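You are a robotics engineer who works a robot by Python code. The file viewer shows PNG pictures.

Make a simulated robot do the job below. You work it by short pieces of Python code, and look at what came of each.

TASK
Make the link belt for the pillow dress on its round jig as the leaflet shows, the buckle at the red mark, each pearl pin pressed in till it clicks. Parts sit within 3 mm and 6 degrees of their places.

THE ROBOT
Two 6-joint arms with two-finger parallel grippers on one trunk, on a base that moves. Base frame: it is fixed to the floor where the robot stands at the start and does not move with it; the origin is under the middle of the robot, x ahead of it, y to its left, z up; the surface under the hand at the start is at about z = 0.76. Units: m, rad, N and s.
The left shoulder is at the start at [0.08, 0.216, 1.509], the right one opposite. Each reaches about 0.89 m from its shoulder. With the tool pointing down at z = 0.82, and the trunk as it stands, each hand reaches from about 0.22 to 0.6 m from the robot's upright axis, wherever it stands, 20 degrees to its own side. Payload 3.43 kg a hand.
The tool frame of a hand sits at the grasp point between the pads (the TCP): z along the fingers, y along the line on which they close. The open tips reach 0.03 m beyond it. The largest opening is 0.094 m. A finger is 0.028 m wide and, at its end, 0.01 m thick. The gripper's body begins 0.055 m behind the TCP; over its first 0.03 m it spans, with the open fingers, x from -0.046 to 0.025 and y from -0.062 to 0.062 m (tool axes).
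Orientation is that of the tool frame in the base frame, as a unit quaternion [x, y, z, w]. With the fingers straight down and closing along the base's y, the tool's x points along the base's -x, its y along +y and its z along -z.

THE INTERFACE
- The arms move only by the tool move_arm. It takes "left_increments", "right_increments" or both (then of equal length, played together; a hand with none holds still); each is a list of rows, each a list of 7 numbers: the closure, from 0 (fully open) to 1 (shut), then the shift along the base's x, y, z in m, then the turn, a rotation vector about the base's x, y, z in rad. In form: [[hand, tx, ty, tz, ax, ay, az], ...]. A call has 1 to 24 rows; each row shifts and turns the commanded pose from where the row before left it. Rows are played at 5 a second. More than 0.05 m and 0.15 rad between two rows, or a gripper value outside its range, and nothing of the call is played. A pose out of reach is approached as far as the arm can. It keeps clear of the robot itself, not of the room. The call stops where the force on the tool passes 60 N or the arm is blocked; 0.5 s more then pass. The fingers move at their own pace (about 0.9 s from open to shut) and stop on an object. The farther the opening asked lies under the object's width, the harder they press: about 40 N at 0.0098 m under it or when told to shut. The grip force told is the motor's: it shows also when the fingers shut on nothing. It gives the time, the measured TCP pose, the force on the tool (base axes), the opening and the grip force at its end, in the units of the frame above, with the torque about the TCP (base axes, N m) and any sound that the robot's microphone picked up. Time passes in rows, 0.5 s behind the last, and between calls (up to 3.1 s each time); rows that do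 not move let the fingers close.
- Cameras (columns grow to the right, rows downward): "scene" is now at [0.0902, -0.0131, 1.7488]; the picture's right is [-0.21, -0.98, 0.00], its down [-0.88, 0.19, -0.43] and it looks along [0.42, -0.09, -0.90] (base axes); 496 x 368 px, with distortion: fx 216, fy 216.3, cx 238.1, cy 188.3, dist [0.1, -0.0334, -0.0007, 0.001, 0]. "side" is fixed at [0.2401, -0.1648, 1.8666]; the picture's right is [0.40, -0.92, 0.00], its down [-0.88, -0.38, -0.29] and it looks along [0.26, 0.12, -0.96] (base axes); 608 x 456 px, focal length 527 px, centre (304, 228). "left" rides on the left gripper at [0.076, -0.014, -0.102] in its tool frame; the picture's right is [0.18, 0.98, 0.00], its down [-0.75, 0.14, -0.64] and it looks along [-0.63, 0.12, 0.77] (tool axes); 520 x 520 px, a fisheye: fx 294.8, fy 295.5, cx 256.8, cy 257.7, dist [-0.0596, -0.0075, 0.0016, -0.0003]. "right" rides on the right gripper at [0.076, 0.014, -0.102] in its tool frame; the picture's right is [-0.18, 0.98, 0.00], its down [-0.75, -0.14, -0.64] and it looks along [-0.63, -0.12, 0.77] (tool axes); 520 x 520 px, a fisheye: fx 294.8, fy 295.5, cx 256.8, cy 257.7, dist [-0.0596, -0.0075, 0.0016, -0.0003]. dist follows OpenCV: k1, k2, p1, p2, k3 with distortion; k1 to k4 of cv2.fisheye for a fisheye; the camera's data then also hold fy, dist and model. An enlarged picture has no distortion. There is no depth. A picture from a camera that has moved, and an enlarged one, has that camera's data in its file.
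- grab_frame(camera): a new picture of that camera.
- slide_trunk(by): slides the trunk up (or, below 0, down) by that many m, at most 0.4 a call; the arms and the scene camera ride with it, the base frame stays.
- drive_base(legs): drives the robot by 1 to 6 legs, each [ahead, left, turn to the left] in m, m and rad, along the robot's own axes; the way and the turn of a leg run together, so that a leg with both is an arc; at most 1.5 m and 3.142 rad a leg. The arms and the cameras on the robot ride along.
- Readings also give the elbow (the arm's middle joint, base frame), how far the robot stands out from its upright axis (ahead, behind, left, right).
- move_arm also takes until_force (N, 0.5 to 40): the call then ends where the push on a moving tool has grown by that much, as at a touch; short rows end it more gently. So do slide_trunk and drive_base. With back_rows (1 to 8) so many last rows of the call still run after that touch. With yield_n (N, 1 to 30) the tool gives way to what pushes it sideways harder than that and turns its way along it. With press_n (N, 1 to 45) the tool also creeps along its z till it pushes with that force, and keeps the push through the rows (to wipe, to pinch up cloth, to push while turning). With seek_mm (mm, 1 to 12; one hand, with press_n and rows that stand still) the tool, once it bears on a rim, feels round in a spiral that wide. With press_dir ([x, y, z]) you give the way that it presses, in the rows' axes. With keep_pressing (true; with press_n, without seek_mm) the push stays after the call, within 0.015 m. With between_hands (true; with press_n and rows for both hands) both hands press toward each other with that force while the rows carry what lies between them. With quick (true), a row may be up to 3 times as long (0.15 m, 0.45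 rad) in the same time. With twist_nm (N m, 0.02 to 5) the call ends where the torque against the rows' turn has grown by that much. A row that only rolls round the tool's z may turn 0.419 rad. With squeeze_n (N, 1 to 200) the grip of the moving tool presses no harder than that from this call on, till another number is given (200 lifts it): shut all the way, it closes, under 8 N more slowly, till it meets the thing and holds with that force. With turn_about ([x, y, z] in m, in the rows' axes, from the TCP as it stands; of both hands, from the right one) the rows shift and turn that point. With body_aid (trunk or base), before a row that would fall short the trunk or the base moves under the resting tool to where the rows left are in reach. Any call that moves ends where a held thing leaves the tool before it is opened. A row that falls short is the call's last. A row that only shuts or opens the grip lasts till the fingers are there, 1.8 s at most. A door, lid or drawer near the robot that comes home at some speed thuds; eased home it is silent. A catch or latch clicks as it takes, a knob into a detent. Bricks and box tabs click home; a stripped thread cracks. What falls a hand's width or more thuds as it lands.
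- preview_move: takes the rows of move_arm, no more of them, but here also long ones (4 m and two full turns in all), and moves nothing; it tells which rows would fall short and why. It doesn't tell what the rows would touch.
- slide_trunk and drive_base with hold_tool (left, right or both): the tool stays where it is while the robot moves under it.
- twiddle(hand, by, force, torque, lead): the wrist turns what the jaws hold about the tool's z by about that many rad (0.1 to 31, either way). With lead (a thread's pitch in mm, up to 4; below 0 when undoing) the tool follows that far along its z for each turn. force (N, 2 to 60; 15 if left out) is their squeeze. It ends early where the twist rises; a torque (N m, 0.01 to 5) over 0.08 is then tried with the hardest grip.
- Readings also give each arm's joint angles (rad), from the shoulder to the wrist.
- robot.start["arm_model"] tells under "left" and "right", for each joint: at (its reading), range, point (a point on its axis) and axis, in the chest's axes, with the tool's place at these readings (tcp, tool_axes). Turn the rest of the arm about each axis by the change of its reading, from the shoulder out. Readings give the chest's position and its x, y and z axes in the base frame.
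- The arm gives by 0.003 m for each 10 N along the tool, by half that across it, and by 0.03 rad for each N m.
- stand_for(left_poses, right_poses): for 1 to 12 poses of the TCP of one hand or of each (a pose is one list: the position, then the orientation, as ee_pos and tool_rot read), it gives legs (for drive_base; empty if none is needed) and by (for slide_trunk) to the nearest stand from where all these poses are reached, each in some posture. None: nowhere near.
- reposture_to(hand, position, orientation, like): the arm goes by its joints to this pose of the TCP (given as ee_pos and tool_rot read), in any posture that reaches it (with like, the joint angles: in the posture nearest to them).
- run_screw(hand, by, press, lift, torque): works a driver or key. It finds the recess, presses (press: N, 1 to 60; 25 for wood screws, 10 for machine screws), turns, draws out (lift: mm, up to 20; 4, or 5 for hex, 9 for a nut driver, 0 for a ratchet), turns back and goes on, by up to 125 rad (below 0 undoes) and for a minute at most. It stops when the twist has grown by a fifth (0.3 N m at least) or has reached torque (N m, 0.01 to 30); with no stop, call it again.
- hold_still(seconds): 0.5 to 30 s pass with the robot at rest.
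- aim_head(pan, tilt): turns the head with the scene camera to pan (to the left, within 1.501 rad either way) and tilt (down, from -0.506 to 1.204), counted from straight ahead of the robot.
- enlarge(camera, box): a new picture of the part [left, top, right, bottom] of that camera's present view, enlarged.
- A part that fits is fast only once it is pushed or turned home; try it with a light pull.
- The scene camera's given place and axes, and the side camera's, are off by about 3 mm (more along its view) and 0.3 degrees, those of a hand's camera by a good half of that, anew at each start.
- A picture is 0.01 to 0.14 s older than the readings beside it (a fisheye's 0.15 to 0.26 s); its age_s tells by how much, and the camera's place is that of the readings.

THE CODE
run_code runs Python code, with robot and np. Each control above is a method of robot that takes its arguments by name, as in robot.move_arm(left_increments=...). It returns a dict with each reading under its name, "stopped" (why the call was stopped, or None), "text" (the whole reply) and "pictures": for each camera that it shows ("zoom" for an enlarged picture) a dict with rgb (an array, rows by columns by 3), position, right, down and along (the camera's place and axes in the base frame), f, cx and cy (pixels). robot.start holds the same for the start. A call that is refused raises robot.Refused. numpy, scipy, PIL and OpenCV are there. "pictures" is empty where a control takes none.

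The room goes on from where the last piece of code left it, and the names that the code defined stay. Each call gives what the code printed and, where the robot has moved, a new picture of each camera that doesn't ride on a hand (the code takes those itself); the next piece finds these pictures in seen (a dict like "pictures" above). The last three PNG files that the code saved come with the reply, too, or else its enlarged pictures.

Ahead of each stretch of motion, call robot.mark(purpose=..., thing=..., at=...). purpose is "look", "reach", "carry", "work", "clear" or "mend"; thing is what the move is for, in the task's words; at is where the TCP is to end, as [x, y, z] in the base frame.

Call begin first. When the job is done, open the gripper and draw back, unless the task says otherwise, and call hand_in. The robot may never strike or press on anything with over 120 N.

Request:
begin()

```text
The code runs in /workdir/runs/start0.
clock: 0.0
left_ee_pos: [0.6085, 0.2291, 1.1112]
left_tool_rot: [0.001, 1.0, 0.0, 0.0]
left_wrist_force: [-0.4, 0.4, -0.9]
left_ft_torque: [0.03, 0.01, -0.01]
left_gripper_width: 0.0941
left_gripper_force: 0.1
left_joint angles: [0.028, 0.559, 0.0, 1.431, 0.0, -1.991, -0.028]
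left_elbow: [0.3024, 0.2233, 1.2242]
right_ee_pos: [0.4283, -0.5938, 1.0655]
right_tool_rot: [0.0, 1.0, 0.0, 0.0]
right_wrist_force: [0.2, 1.1, 0.6]
right_ft_torque: [0.02, 0.01, 0.02]
right_gripper_width: 0.0937
right_gripper_force: 0.1
right_joint angles: [0.826, 0.482, 0.0, 1.41, 0.0, -1.894, -0.826]
right_elbow: [0.2139, -0.3616, 1.2055]
trunk travel left (down, up): [-0.84, 0.0]
robot x, y, heading: [-0.0003, 0.0013, -0.002]
stands out: [0.655, 0.332, 0.304, 0.655]
chest position: [0.0004, -0.0007, 1.5074]
chest axes: [[1.0, 0.0, -0.0003], [0.0, 1.0, 0.0001], [0.0003, -0.0001, 1.0]]
head pan, tilt: [-0.213, 1.129]
at 0 s; pictures: scene, side
```

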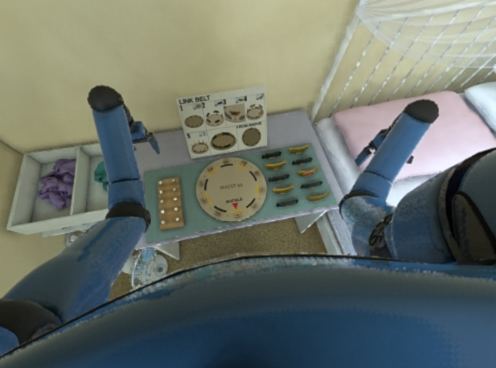

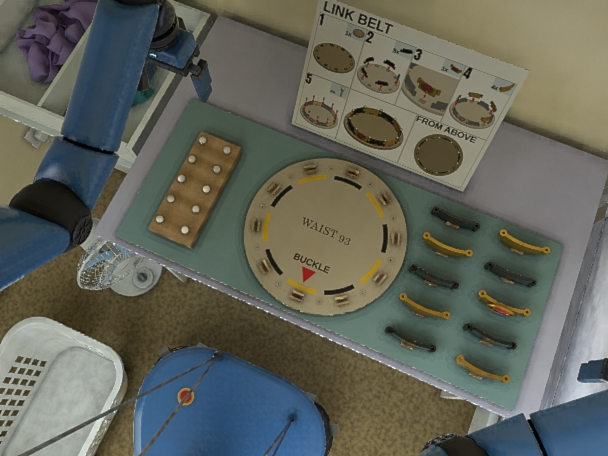

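```python
from PIL import Image
import json
print(robot.start.keys())
def save(p,name):
    Image.fromarray(np.asarray(p['rgb']).astype(np.uint8)).save(name)
r=robot.enlarge(camera='side',box=[285,0,535,195]); save(r['pictures']['zoom'],'leaf.png'); print(r['text']); z=r['pictures']['zoom']; print({k:(v if k!='rgb' else v.shape) for k,v in z.items()})
r=robot.enlarge(camera='side',box=[235,145,415,325]); save(r['pictures']['zoom'],'jig.png')
r=robot.enlarge(camera='side',box=[375,195,565,395]); save(r['pictures']['zoom'],'links.png')
```

```text
dict_keys(['stopped', 'text', 'clock', 'left_ee_pos', 'left_tool_rot', 'left_wrist_force', 'left_ft_torque', 'left_gripper_width', 'left_gripper_force', 'left_joint angles', 'left_elbow', 'right_ee_pos', 'right_tool_rot', 'right_wrist_force', 'right_ft_torque', 'right_gripper_width', 'right_gripper_force', 'right_joint angles', 'right_elbow', 'trunk travel left (down, up)', 'robot x, y, heading', 'stands out', 'chest position', 'chest axes', 'head pan, tilt', 'pictures', 'arm_model'])
2.34 times; it has an f, cx and cy of its own
{'position': array([ 0.2401, -0.1648,  1.8666]), 'right': array([ 0.4001, -0.9165,  0.    ]), 'down': array([-0.8774, -0.3831, -0.2888]), 'along': array([ 0.2647,  0.1156, -0.9574]), 'f': 1233.1, 'cx': 56.1, 'cy': 533.2, 'age_s': 0.03, 'rgb': (456, 608, 3)}
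at 0 s; pictures: leaf.png, jig.png, links.png
```

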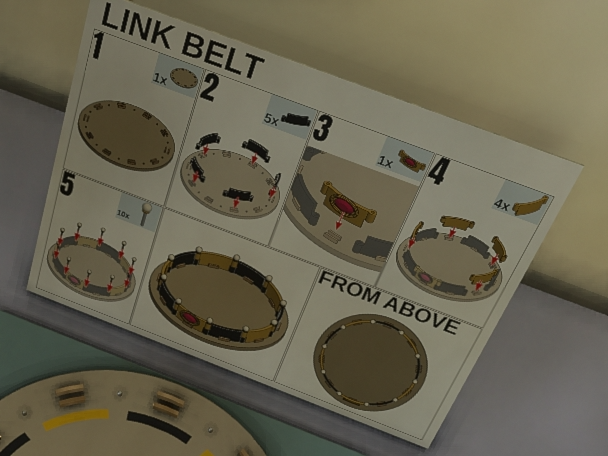

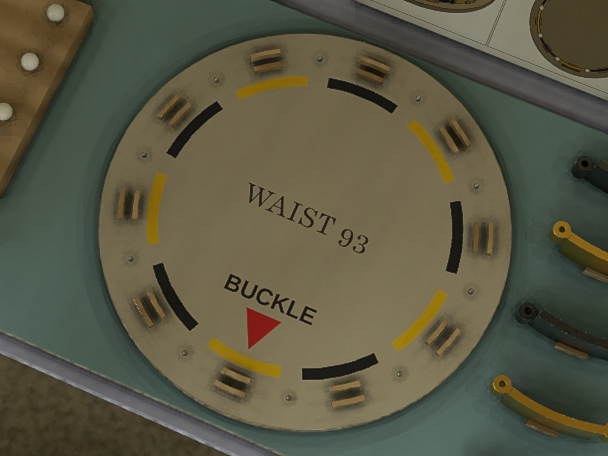

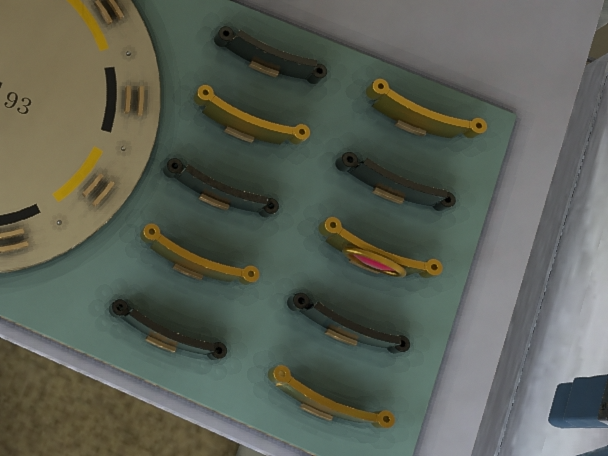

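```python
def up(p,name,s=2,gain=1.4):
    a=np.clip(np.asarray(p['rgb']).astype(float)*gain,0,255).astype(np.uint8)
    im=Image.fromarray(a); im=im.resize((im.width*s,im.height*s),Image.BICUBIC); im.save(name)
r=robot.enlarge(camera='side',box=[350,25,450,100]); up(r['pictures']['zoom'],'a.png')
r=robot.enlarge(camera='side',box=[400,45,510,130]); up(r['pictures']['zoom'],'b.png')
r=robot.enlarge(camera='side',box=[295,70,410,155]); up(r['pictures']['zoom'],'c.png')
```

```text
at 0 s; pictures: a.png, b.png, c.png
```

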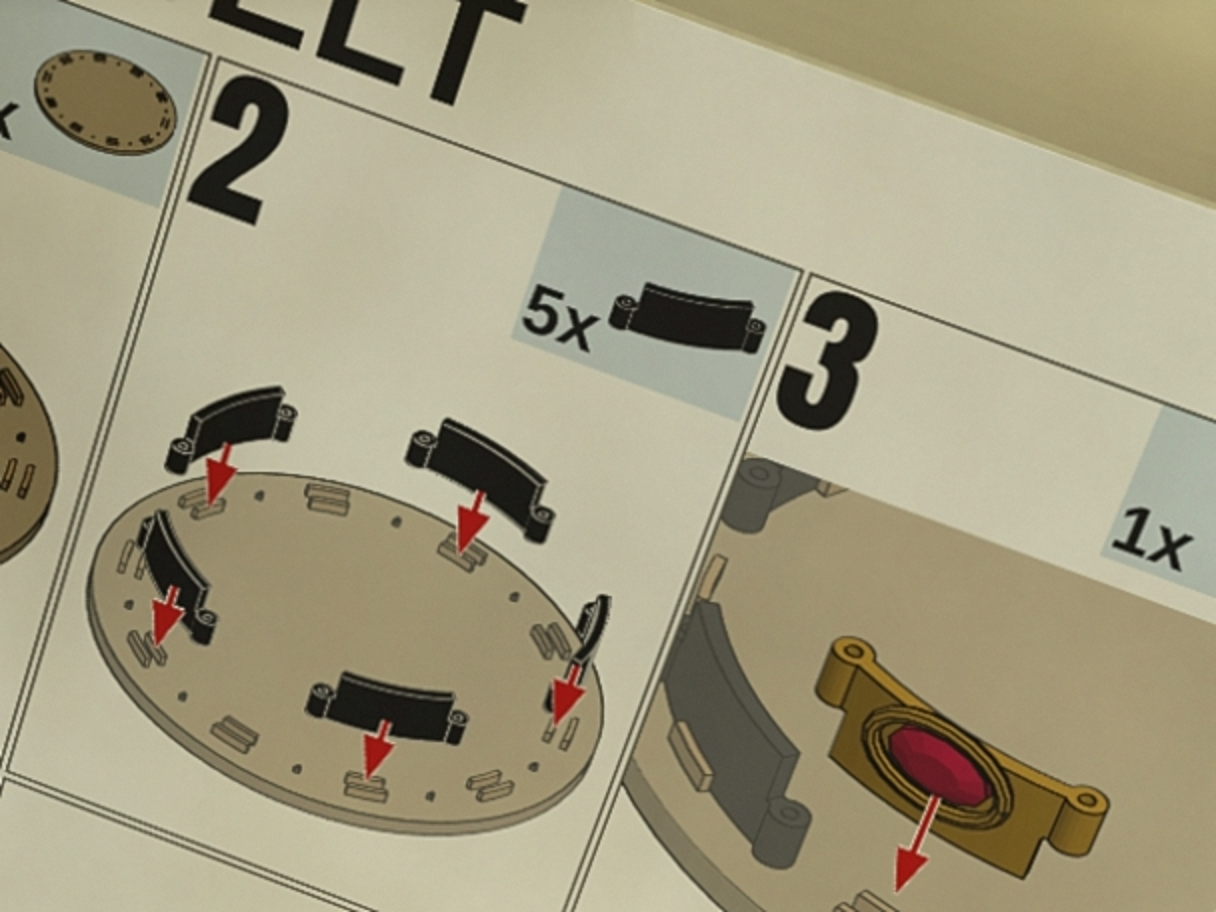

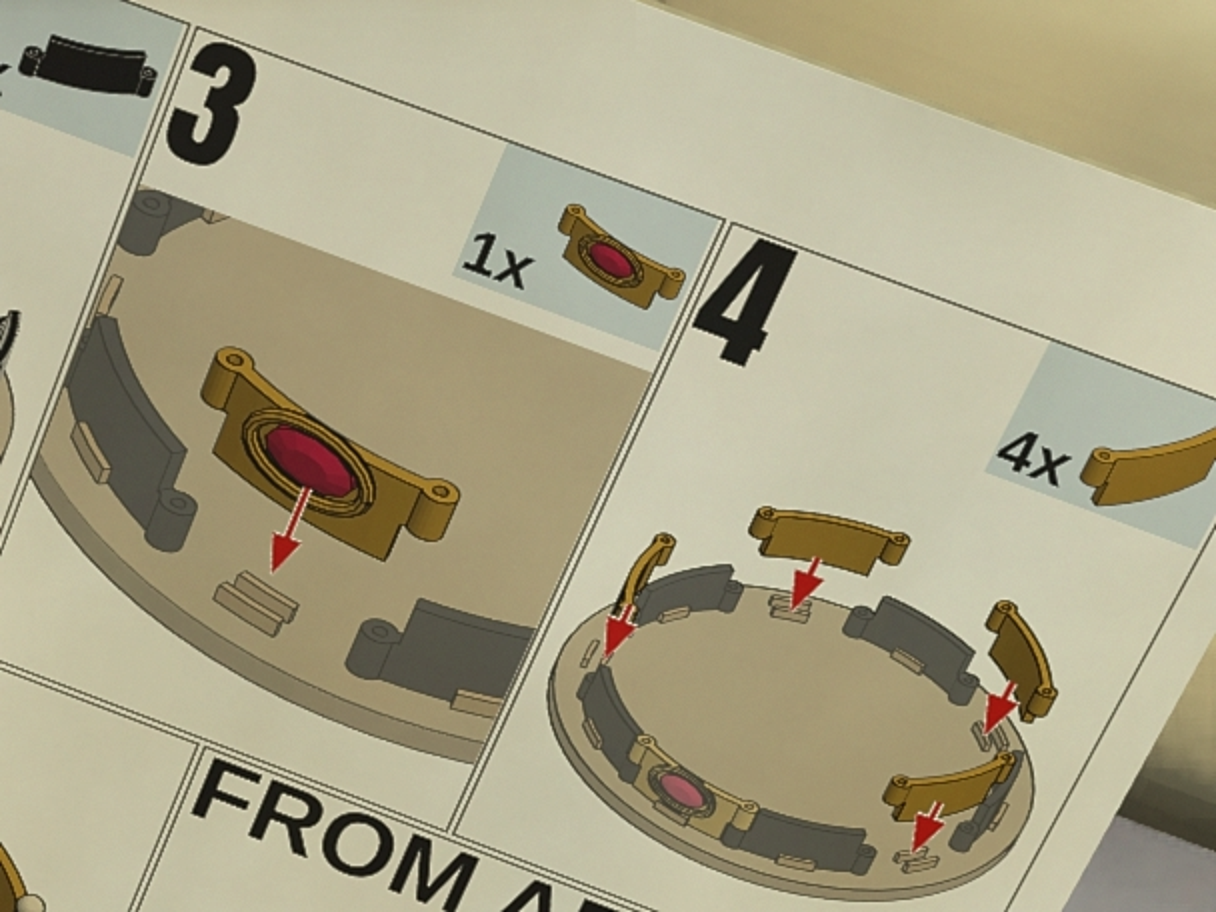

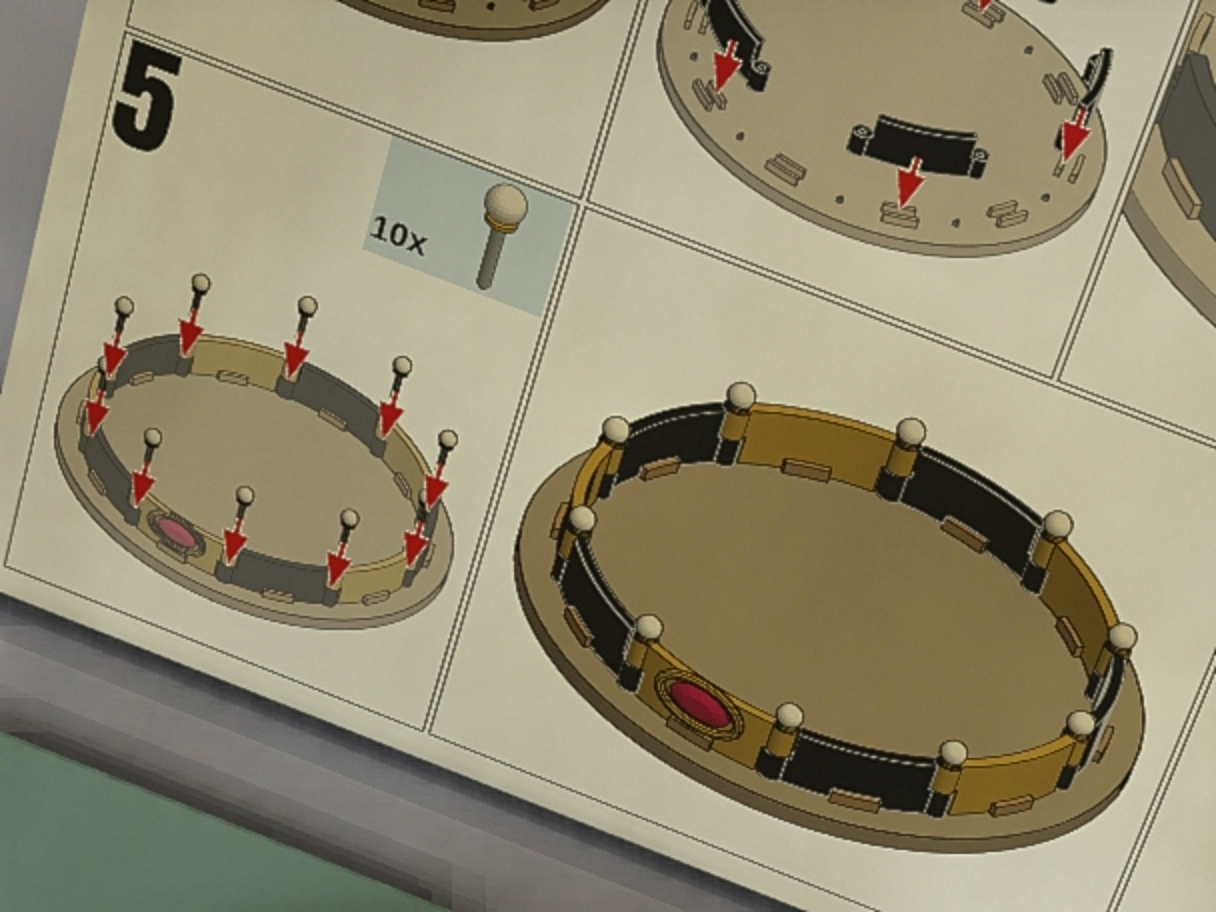

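```python
r=robot.enlarge(camera='side',box=[270,255,370,330]); up(r['pictures']['zoom'],'a.png')
r=robot.enlarge(camera='side',box=[445,250,545,325]); up(r['pictures']['zoom'],'b.png')
r=robot.enlarge(camera='side',box=[130,125,270,255]); up(r['pictures']['zoom'],'c.png')
```

```text
at 0 s; pictures: a.png, b.png, c.png
```

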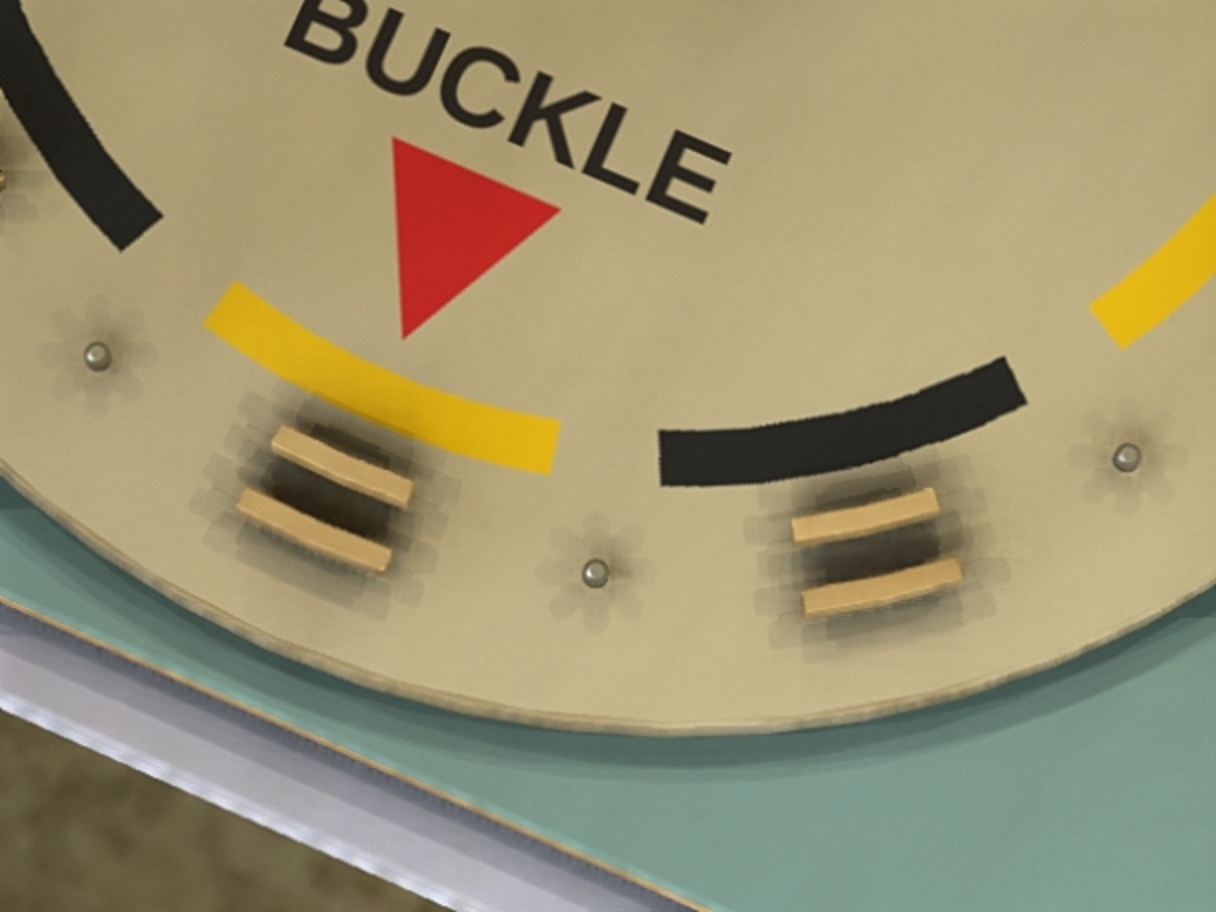

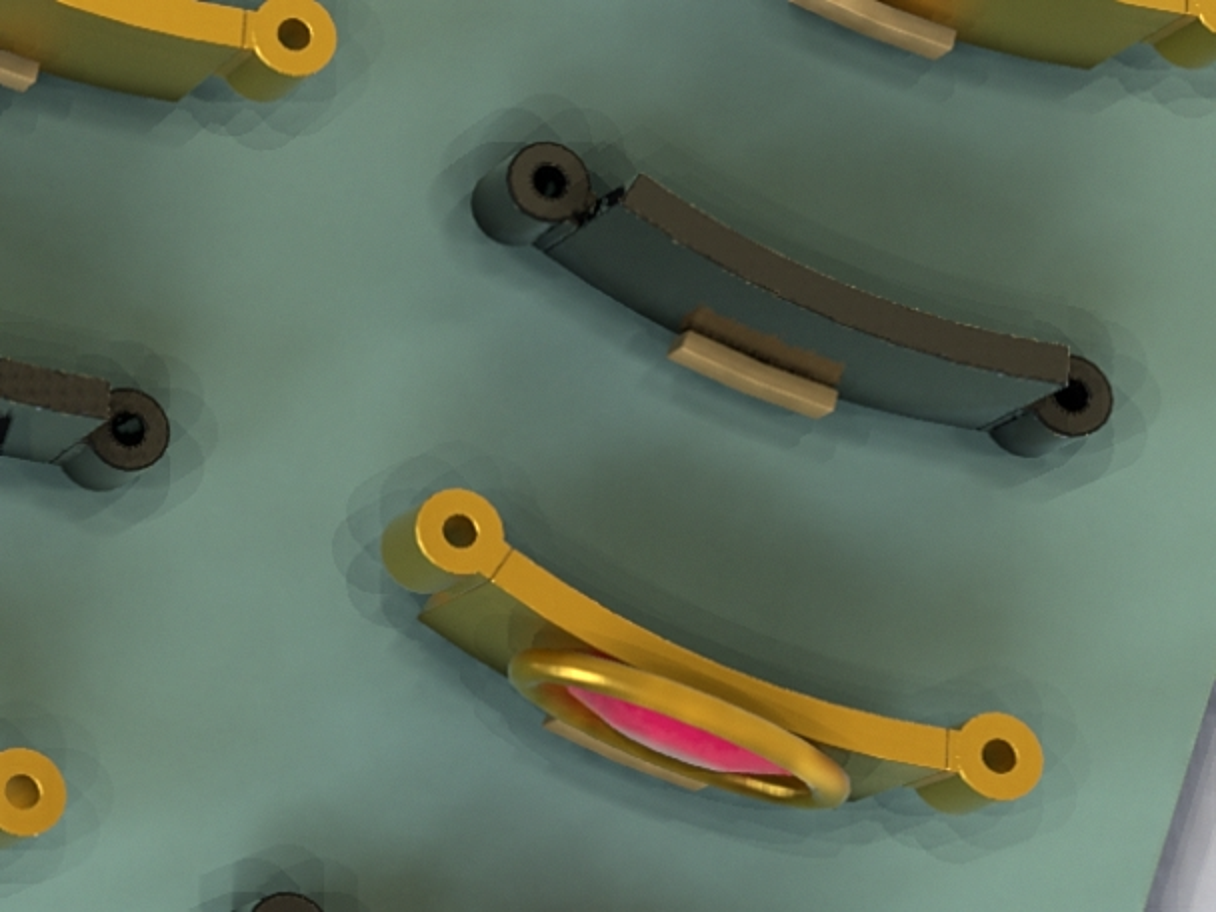

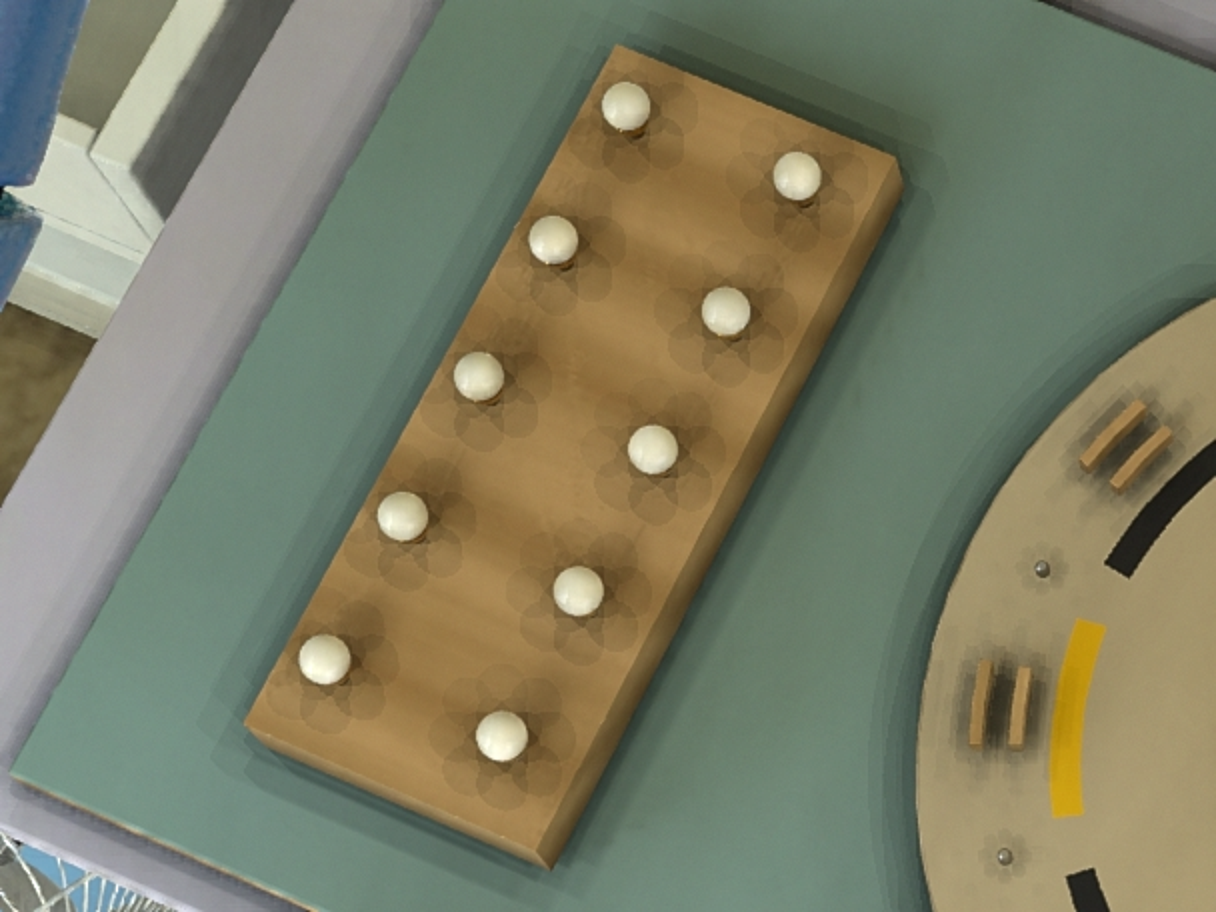

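```python
r=robot.enlarge(camera='scene',box=[188,150,278,228]); up(r['pictures']['zoom'],'a.png'); z=r['pictures']['zoom']; print({k:(v if k!='rgb' else v.shape) for k,v in z.items()})
r=robot.enlarge(camera='scene',box=[252,138,342,214]); up(r['pictures']['zoom'],'b.png')
r=robot.enlarge(camera='scene',box=[135,170,215,235]); up(r['pictures']['zoom'],'c.png')
print(robot.start['arm_model'])
for c in ['scene','side']:
    print({k:(v if k!='rgb' else v.shape) for k,v in robot.start['pictures'][c].items()})
```

```text
{'position': array([ 0.0902, -0.0131,  1.7488]), 'right': array([-0.2118, -0.9773,  0.    ]), 'down': array([-0.8834,  0.1914, -0.4277]), 'along': array([ 0.418 , -0.0906, -0.9039]), 'f': 1026.3, 'cx': 272.1, 'cy': 180.8, 'age_s': 0.031, 'rgb': (369, 496, 3)}
{'left': {'at': [0.0274, 0.55903, 0.0, 1.43187, 0.0, -1.99072, -0.0274], 'range': [[-1.8675, 1.8675], [-1.15192, 2.16421], [0.0, 0.0], [0.03491, 2.56563], [-2.86234, 2.86234], [-2.00713, 2.00713], [-3.00197, 3.00197]], 'point': [[0.0796, 0.2158, 0.1021], [0.0796, 0.2158, 0.0002], [0.1373, 0.2173, -0.092], [0.3032, 0.2218, -0.2874], [0.411, 0.2248, -0.2797], [0.6081, 0.2302, -0.1916], [0.6081, 0.2302, -0.2616]], 'axis': [[-0.0003, 0.0001, 1.0], [0.0273, -0.9996, 0.0001], [0.0, 0.0, 0.0], [0.0273, -0.9996, 0.0001], [-0.9127, -0.025, -0.408], [0.0274, -0.9996, 0.0], [-0.0003, 0.0, 1.0]], 'slides': [False, False, False, False, False, False, False], 'tcp': [0.6082, 0.2302, -0.3966], 'tool_axes': [[-1.0, 0.0, -0.0003], [0.0, 1.0, 0.0], [0.0003, 0.0, -1.0]]}, 'right': {'at': [0.82484, 0.48258, 0.0, 1.41092, 0.0, -1.89351, -0.82484], 'range': [[-1.8675, 1.8675], [-1.15192, 2.16421], [0.0, 0.0], [0.03491, 2.56563], [-2.86234, 2.86234], [-2.00713, 2.00713], [-3.00197, 3.00197]], 'point': [[0.0796, -0.2155, 0.1021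], [0.0796, -0.2155, 0.0002], [0.1139, -0.2526, -0.0961], [0.2161, -0.3631, -0.3036], [0.2895, -0.4425, -0.3064], [0.4285, -0.5929, -0.2379], [0.4285, -0.5929, -0.3079]], 'axis': [[0.0003, -0.0001, -1.0], [-0.7344, -0.6787, -0.0001], [0.0, 0.0, 0.0], [-0.7344, -0.6787, -0.0001], [0.6436, -0.6965, 0.3173], [-0.7344, -0.6787, -0.0001], [0.0002, -0.0001, -1.0]], 'slides': [False, False, False, False, False, False, False], 'tcp': [0.4285, -0.5929, -0.4429], 'tool_axes': [[-1.0, 0.0, -0.0002], [0.0, 1.0, -0.0001], [0.0002, -0.0001, -1.0]]}}
{'position': array([ 0.0902, -0.0131,  1.7488]), 'right': array([-0.2118, -0.9773,  0.    ]), 'down': array([-0.8834,  0.1914, -0.4277]), 'along': array([ 0.418 , -0.0906, -0.9039]), 'f': 216.0, 'cx': 238.1, 'cy': 188.3, 'fy': 216.3, 'dist': array([ 0.1   , -0.0334, -0.0007,  0.001 ,  0.    ]), 'model': 'radial', 'age_s': 0.031, 'rgb': (368, 496, 3)}
{'position': array([ 0.2401, -0.1648,  1.8666]), 'right': array([ 0.4001, -0.9165,  0.    ]), 'down': array([-0.8774, -0.3831, -0.2888]), 'along': array([ 0.2647,  0.1156, -0.9574]), 'f': 527.3, 'cx': 304.0, 'cy': 228.0, 'age_s': 0.03, 'rgb': (456, 608, 3)}
at 0 s; pictures: a.png, b.png, c.png
```

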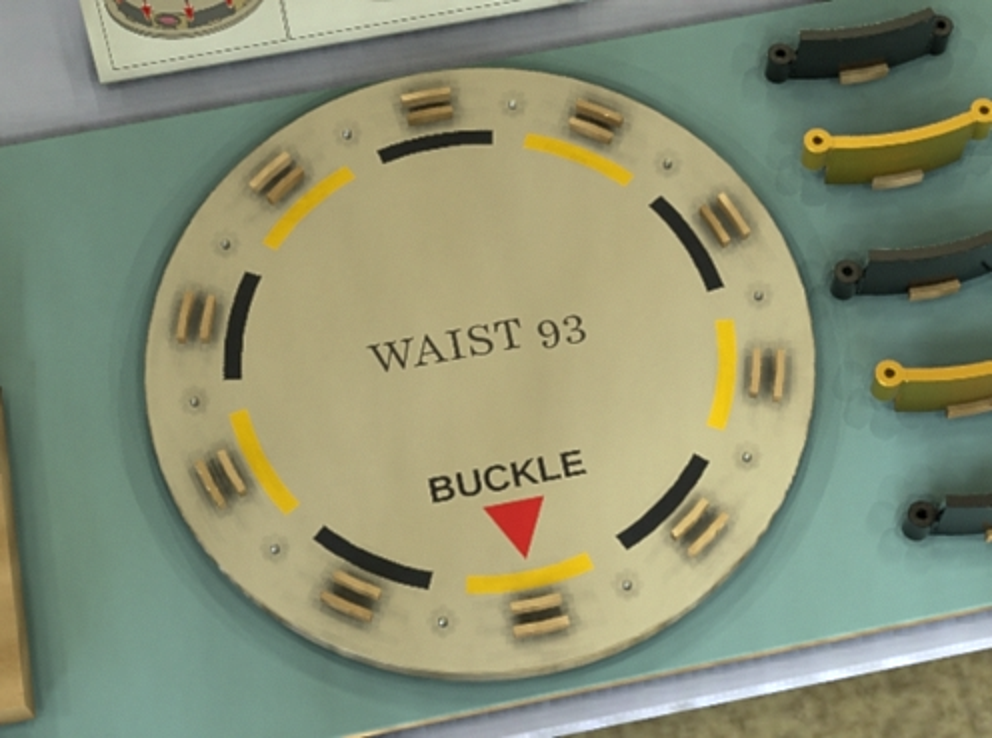

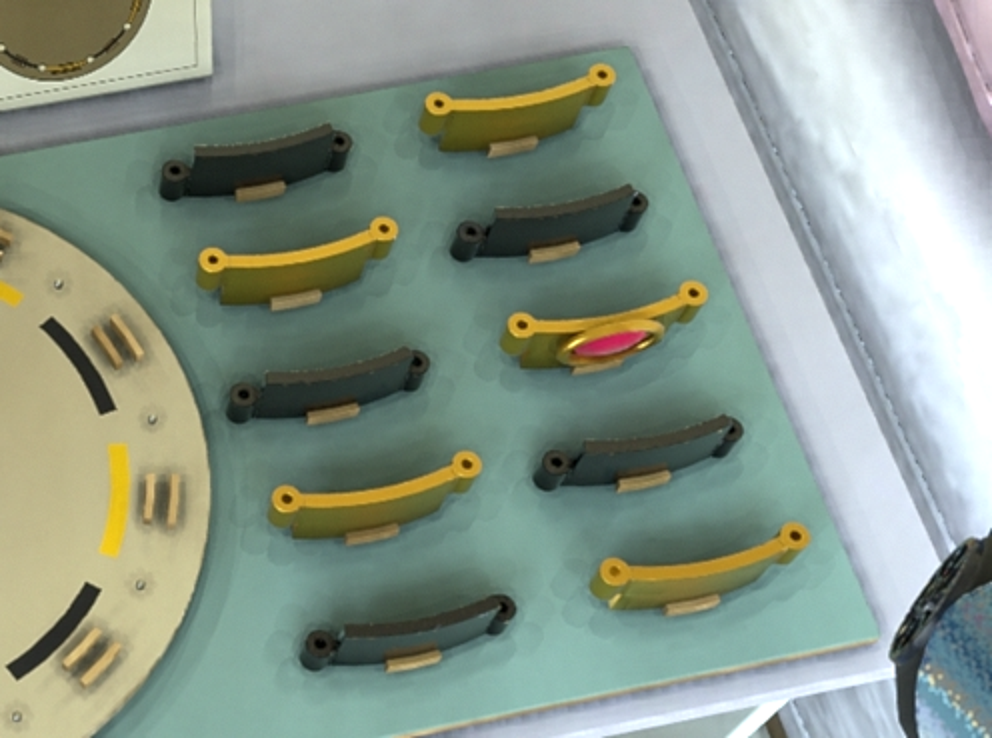

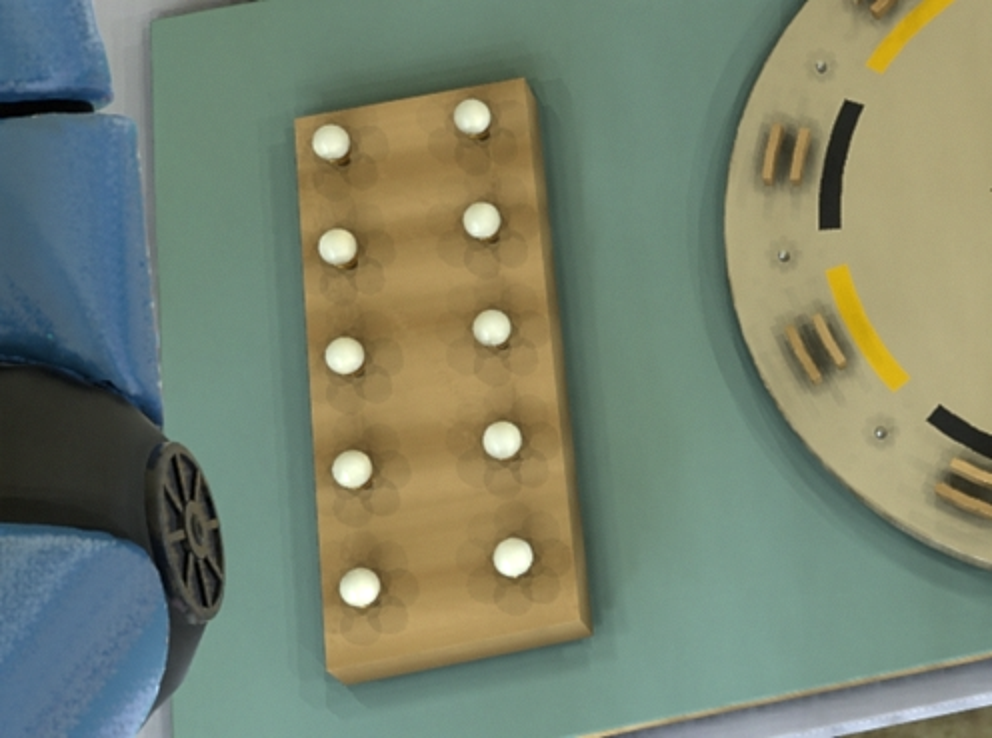

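```python
import cv2
from scipy.spatial.transform import Rotation as Rot
from scipy.optimize import least_squares
def camR(p): return np.array([p['right'],p['down'],p['along']],float)
def orth(p):
    R=camR(p); U,_,Vt=np.linalg.svd(R); return U@Vt
def proj(p,X):
    X=np.atleast_2d(np.asarray(X,float)); c=(X-np.asarray(p['position']))@orth(p).T
    m=p.get('model',None); f=p['f']; fy=p.get('fy',f)
    if m is None or 'dist' not in p:
        return np.c_[p['cx']+f*c[:,0]/c[:,2],p['cy']+fy*c[:,1]/c[:,2]]
    d=np.asarray(p['dist'],float)
    if m=='radial':
        x=c[:,0]/c[:,2];y=c[:,1]/c[:,2];r2=x*x+y*y
        k=1+d[0]*r2+d[1]*r2**2+d[4]*r2**3
        xd=x*k+2*d[2]*x*y+d[3]*(r2+2*x*x); yd=y*k+d[2]*(r2+2*y*y)+2*d[3]*x*y
        return np.c_[p['cx']+f*xd,p['cy']+fy*yd]
    r=np.hypot(c[:,0],c[:,1]); th=np.arctan2(r,c[:,2]); td=th*(1+d[0]*th**2+d[1]*th**4+d[2]*th**6+d[3]*th**8)
    s=td/np.maximum(r,1e-12)
    return np.c_[p['cx']+f*c[:,0]*s,p['cy']+fy*c[:,1]*s]
def ray(p,uv):
    u,v=uv; f=p['f']; fy=p.get('fy',f); m=p.get('model',None)
    if m is None or 'dist' not in p:
        c=np.array([(u-p['cx'])/f,(v-p['cy'])/fy,1.])
    else:
        K=np.array([[f,0,p['cx']],[0,fy,p['cy']],[0,0,1.]]); pt=np.array([[[u,v]]],float)
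        if m=='radial': q=cv2.undistortPoints(pt,K,np.asarray(p['dist'],float))
        else: q=cv2.fisheye.undistortPoints(pt,K,np.asarray(p['dist'],float))
        c=np.array([q[0,0,0],q[0,0,1],1.])
    d=orth(p).T@c; return d/np.linalg.norm(d)
def onz(p,uv,z):
    d=ray(p,uv); o=np.asarray(p['position'],float); return o+d*(z-o[2])/d[2]
def tri(obs):
    A=np.zeros((3,3));b=np.zeros(3)
    for p,uv in obs:
        d=ray(p,uv);M=np.eye(3)-np.outer(d,d);A+=M;b+=M@np.asarray(p['position'])
    X=np.linalg.solve(A,b)
    e=[np.linalg.norm(np.cross(X-p['position'],ray(p,uv))) for p,uv in obs]
    return X,e
def zoom(cam,box): return robot.enlarge(camera=cam,box=[float(b) for b in box])['pictures']['zoom']
zs=zoom('side',[235,145,415,325]); zc=zoom('scene',[188,150,278,228])
print(zs['rgb'].shape)
s_side=[(184,352),(289,398),(399,373),(471,292),(476,186),(418,98),(320,59),(216,79),(144,155),(131,258)]
s_sc=[(443,622),(627,585),(747,457),(759,296),(668,163),(513,104),(347,133),(226,244),(194,401),(275,549)]
for a,b in zip(s_side,s_sc):
    X,e=tri([(zs,a),(zc,(b[0]/2,b[1]/2))]); print(X.round(4),np.round(e,4), onz(zs,a,0.775).round(4), onz(zc,(b[0]/2,b[1]/2),0.775).round(4))
```

```text
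(456, 608, 3)
[ 0.4062 -0.0322  0.7894] [0.0012 0.0012] [ 0.4076 -0.0314  0.775 ] [ 0.4117 -0.0315  0.775 ]
[ 0.4069 -0.125   0.7848] [0.0016 0.0016] [ 0.4073 -0.1259  0.775 ] [ 0.4112 -0.125   0.775 ]
[ 0.4612 -0.1998  0.7846] [0.0009 0.0009] [ 0.4625 -0.2008  0.775 ] [ 0.4655 -0.201   0.775 ]
[ 0.5478 -0.2291  0.7863] [0.0012 0.0012] [ 0.5502 -0.2308  0.775 ] [ 0.5541 -0.2308  0.775 ]
[ 0.6333 -0.2001  0.7929] [0.001 0.001] [ 0.6392 -0.2014  0.775 ] [ 0.6442 -0.2028  0.775 ]
[ 0.6879 -0.126   0.7926] [0.0009 0.0009] [ 0.6946 -0.1261  0.775 ] [ 0.6996 -0.1274  0.775 ]
[ 0.6871 -0.0343  0.7948] [0.0015 0.0015] [ 0.6943 -0.0332  0.775 ] [ 0.7006 -0.0336  0.775 ]
[0.6336 0.0403 0.7947] [0.0009 0.0009] [0.6402 0.0433 0.775 ] [0.6455 0.0422 0.775 ]
[0.5463 0.0689 0.7947] [0.0019 0.0019] [0.5507 0.0715 0.775 ] [0.5569 0.0721 0.775 ]
[0.4612 0.0417 0.7879] [0.0016 0.0016] [0.4629 0.0428 0.775 ] [0.4673 0.0438 0.775 ]
at 0 s; pictures: 014_zoom.png, 015_zoom.png
```

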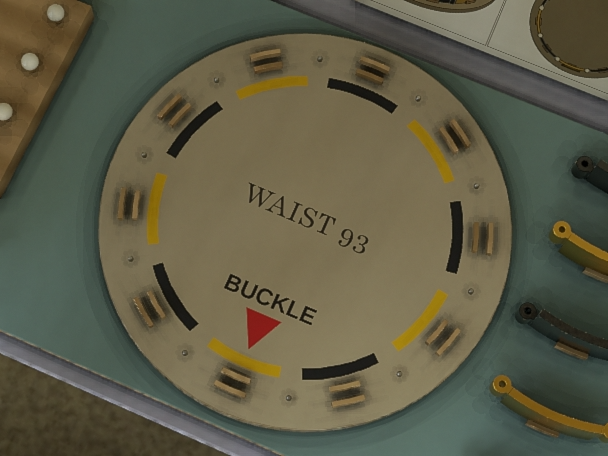

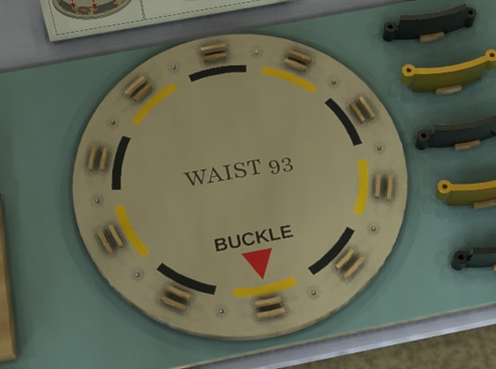

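```python
pl=robot.grab_frame(camera='left')['pictures']['left']; pr=robot.grab_frame(camera='right')['pictures']['right']
up(pl,'a.png',2,1.1); up(pr,'b.png',2,1.1)
for p in (pl,pr): print({k:(v if k!='rgb' else v.shape) for k,v in p.items()})
```

```text
{'position': array([0.5329, 0.216 , 1.2132]), 'right': array([-1.843e-01,  9.829e-01, -1.000e-04]), 'down': array([0.7536, 0.1414, 0.6419]), 'along': array([ 0.6309,  0.1182, -0.7668]), 'f': 294.8, 'cx': 256.8, 'cy': 257.7, 'fy': 295.5, 'dist': array([-0.0596, -0.0075,  0.0016, -0.0003]), 'model': 'fisheye', 'age_s': 0.169, 'rgb': (520, 520, 3)}
{'position': array([ 0.3529, -0.5781,  1.1671]), 'right': array([1.834e-01, 9.830e-01, 1.000e-04]), 'down': array([ 0.7534, -0.1406,  0.6423]), 'along': array([ 0.6315, -0.1177, -0.7664]), 'f': 294.8, 'cx': 256.8, 'cy': 257.7, 'fy': 295.5, 'dist': array([-0.0596, -0.0075,  0.0016, -0.0003]), 'model': 'fisheye', 'age_s': 0.182, 'rgb': (520, 520, 3)}
at 0 s; pictures: a.png, b.png
```

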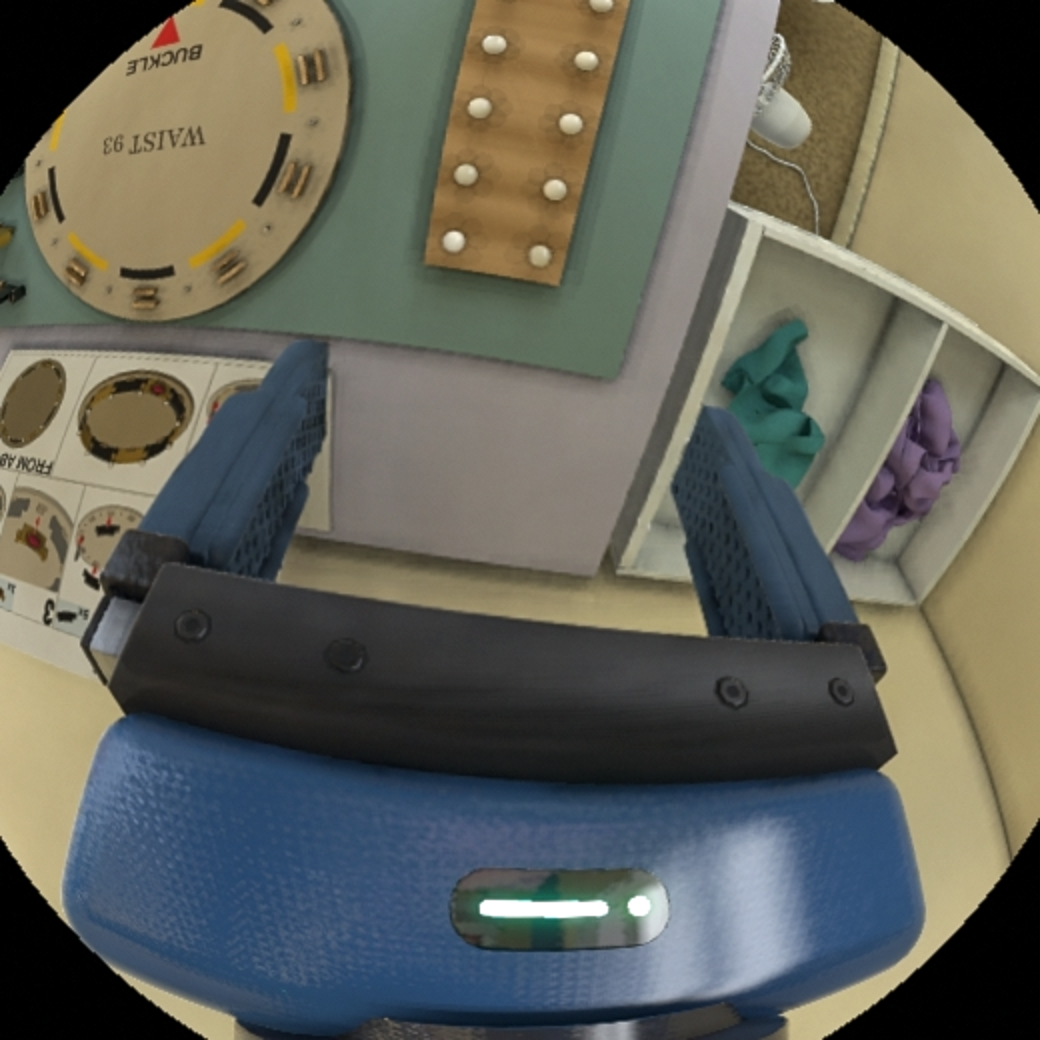

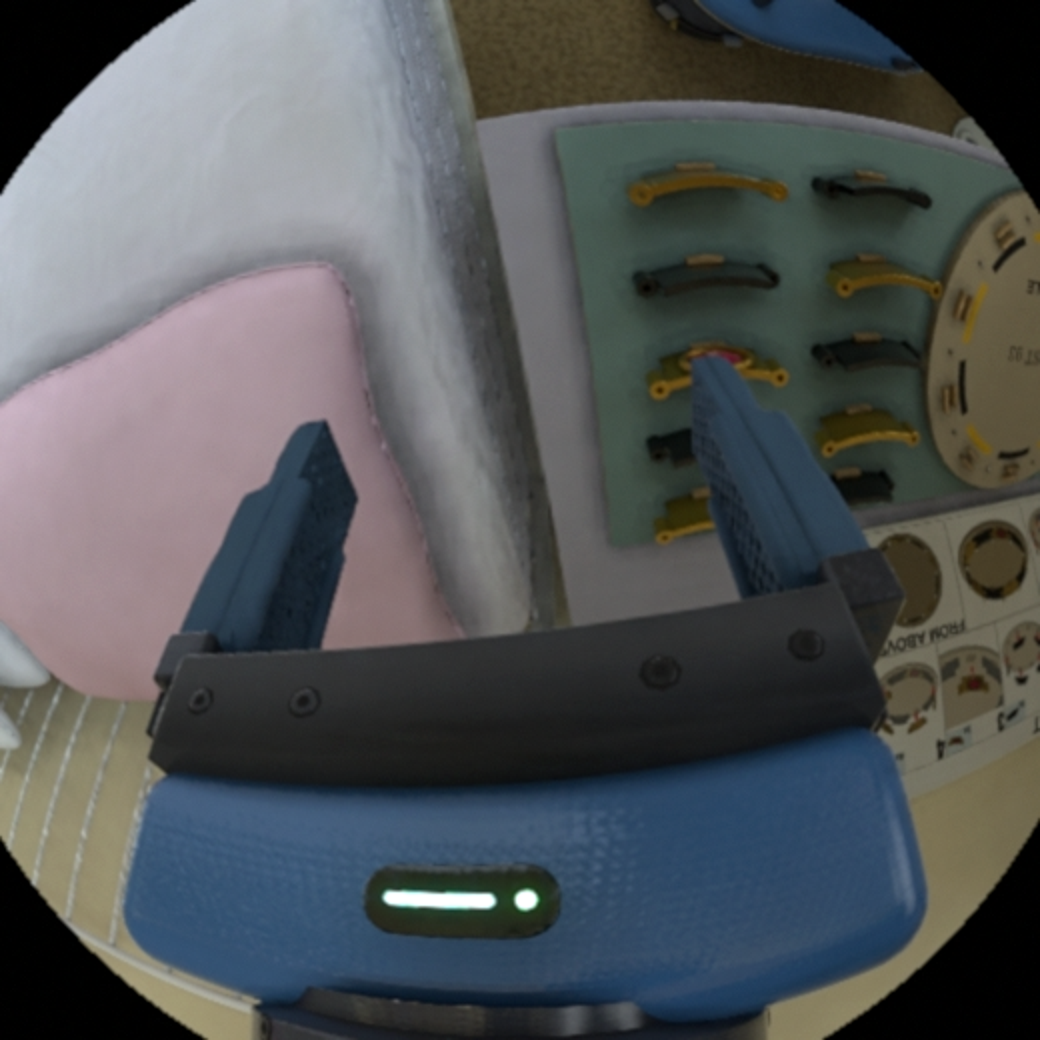

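```python
base={}
def refresh(cams=('side','scene','left','right')):
    for c in cams: base[c]=robot.grab_frame(camera=c)['pictures'][c]
refresh()
def zoom_at(cam,X,mag=6.0):
    p=base[cam]; H,W=p['rgb'].shape[:2]; u,v=proj(p,X)[0]
    w,h=W/mag/2,H/mag/2
    u=np.clip(u,w,W-w); v=np.clip(v,h,H-h)
    return zoom(cam,[u-w,v-h,u+w,v+h])
def ortho(p,X,half=0.015,res=0.0001,halfy=None):
    # image: up = +x, right = -y
    hy=half if halfy is None else halfy
    n=int(round(2*half/res)); m=int(round(2*hy/res))
    xs=X[0]+half-(np.arange(n)+.5)*res; ys=X[1]+hy-(np.arange(m)+.5)*res
    G=np.stack(np.broadcast_arrays(xs[:,None],ys[None,:],X[2]),-1).reshape(-1,3)
    uv=proj(p,G).reshape(n,m,2).astype(np.float32)-0.5
    return cv2.remap(np.asarray(p['rgb']).astype(np.uint8),uv[...,0],uv[...,1],cv2.INTER_CUBIC)
def montage(ims,cols,name,gain=1.3):
    h=max(i.shape[0] for i in ims);w=max(i.shape[1] for i in ims);rows=-(-len(ims)//cols)
    M=np.zeros((rows*(h+2),cols*(w+2),3),np.uint8)
    for k,i in enumerate(ims):
        M[(k//cols)*(h+2):(k//cols)*(h+2)+i.shape[0],(k%cols)*(w+2):(k%cols)*(w+2)+i.shape[1]]=np.clip(i*float(gain),0,255)
    Image.fromarray(M).save(name)
zl=zoom('side',[375,195,565,395]); zc2=zoom('scene',[252,138,342,214])
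E={'B0':[((225,35),(174,172)),((320,71),(341,143))],
'G0':[((205,92),(212,261)),((302,131),(384,230))],
'B1':[((174,165),(242,396)),((270,204),(419,363))],
'G1':[((151,231),(286,499)),((251,274),(467,464))],
'B2':[((120,306),(320,644)),((219,349),(504,609))],
'G2':[((380,86),(437,104)),((479,125),(602,75))],
'B3':[((349,160),(469,233)),((448,199),(637,204))],
'BK':[((332,224),(520,325)),((434,267),(693,293))],
'B4':[((301,300),(556,462)),((403,342),(732,431))],
'G3':[((281,373),(614,571)),((386,419),(794,536))]}
eyes={}
for k,v in E.items():
    eyes[k]=[]
    for a,b in v:
        X,e=tri([(zl,a),(zc2,(b[0]/2,b[1]/2))]); eyes[k].append(X); print(k,X.round(4),np.round(e,4))
    print('  len',np.linalg.norm(eyes[k][0]-eyes[k][1]))
ims=[]
for k in ['G1','G3','BK','B2','B4']:
    c=(eyes[k][0]+eyes[k][1])/2
    for cam in ['side','scene','right']:
        ims.append(ortho(zoom_at(cam,c,6 if cam!='right' else 4),c,0.03,0.0003,0.065))
montage(ims,3,'a.png')
```

```text
B0 [ 0.6864 -0.2768  0.7945] [0.0013 0.0013]
B0 [ 0.6905 -0.372   0.7875] [0.0002 0.0002]
  len 0.09554962091609924
G0 [ 0.6208 -0.2775  0.8084] [0.0006 0.0006]
G0 [ 0.6222 -0.3715  0.805 ] [0.0002 0.0002]
  len 0.09411287056779764
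B1 [ 0.5517 -0.2773  0.786 ] [0.0008 0.0008]
B1 [ 0.5508 -0.3705  0.7885] [0.0007 0.0007]
  len 0.09317894543848906
G1 [ 0.4812 -0.2768  0.8083] [0.0009 0.0009]
G1 [ 0.4811 -0.3706  0.8069] [0.001 0.001]
  len 0.09375296370468755
B2 [ 0.4128 -0.2778  0.7837] [0.0008 0.0008]
B2 [ 0.4125 -0.372   0.7816] [0. 0.]
  len 0.09418172875269852
G2 [ 0.6905 -0.4227  0.8082] [0.0007 0.0007]
G2 [ 0.6919 -0.5174  0.8054] [0.0002 0.0002]
  len 0.09481068852462927
B3 [ 0.6203 -0.4227  0.7871] [0.001 0.001]
B3 [ 0.6228 -0.5193  0.7811] [0.0003 0.0003]
  len 0.09674473417539665
BK [ 0.5518 -0.4225  0.8059] [0.0007 0.0007]
BK [ 0.5518 -0.5171  0.8041] [0.0006 0.0006]
  len 0.09463809802878849
B4 [ 0.482  -0.4234  0.7848] [0.0008 0.0008]
B4 [ 0.4842 -0.5211  0.7759] [0.0005 0.0005]
  len 0.09817056092575814
G3 [ 0.4115 -0.4223  0.8057] [0.0008 0.0008]
G3 [ 0.4121 -0.5177  0.8006] [0.0011 0.0011]
  len 0.0955431478269534
at 0 s; pictures: a.png
```

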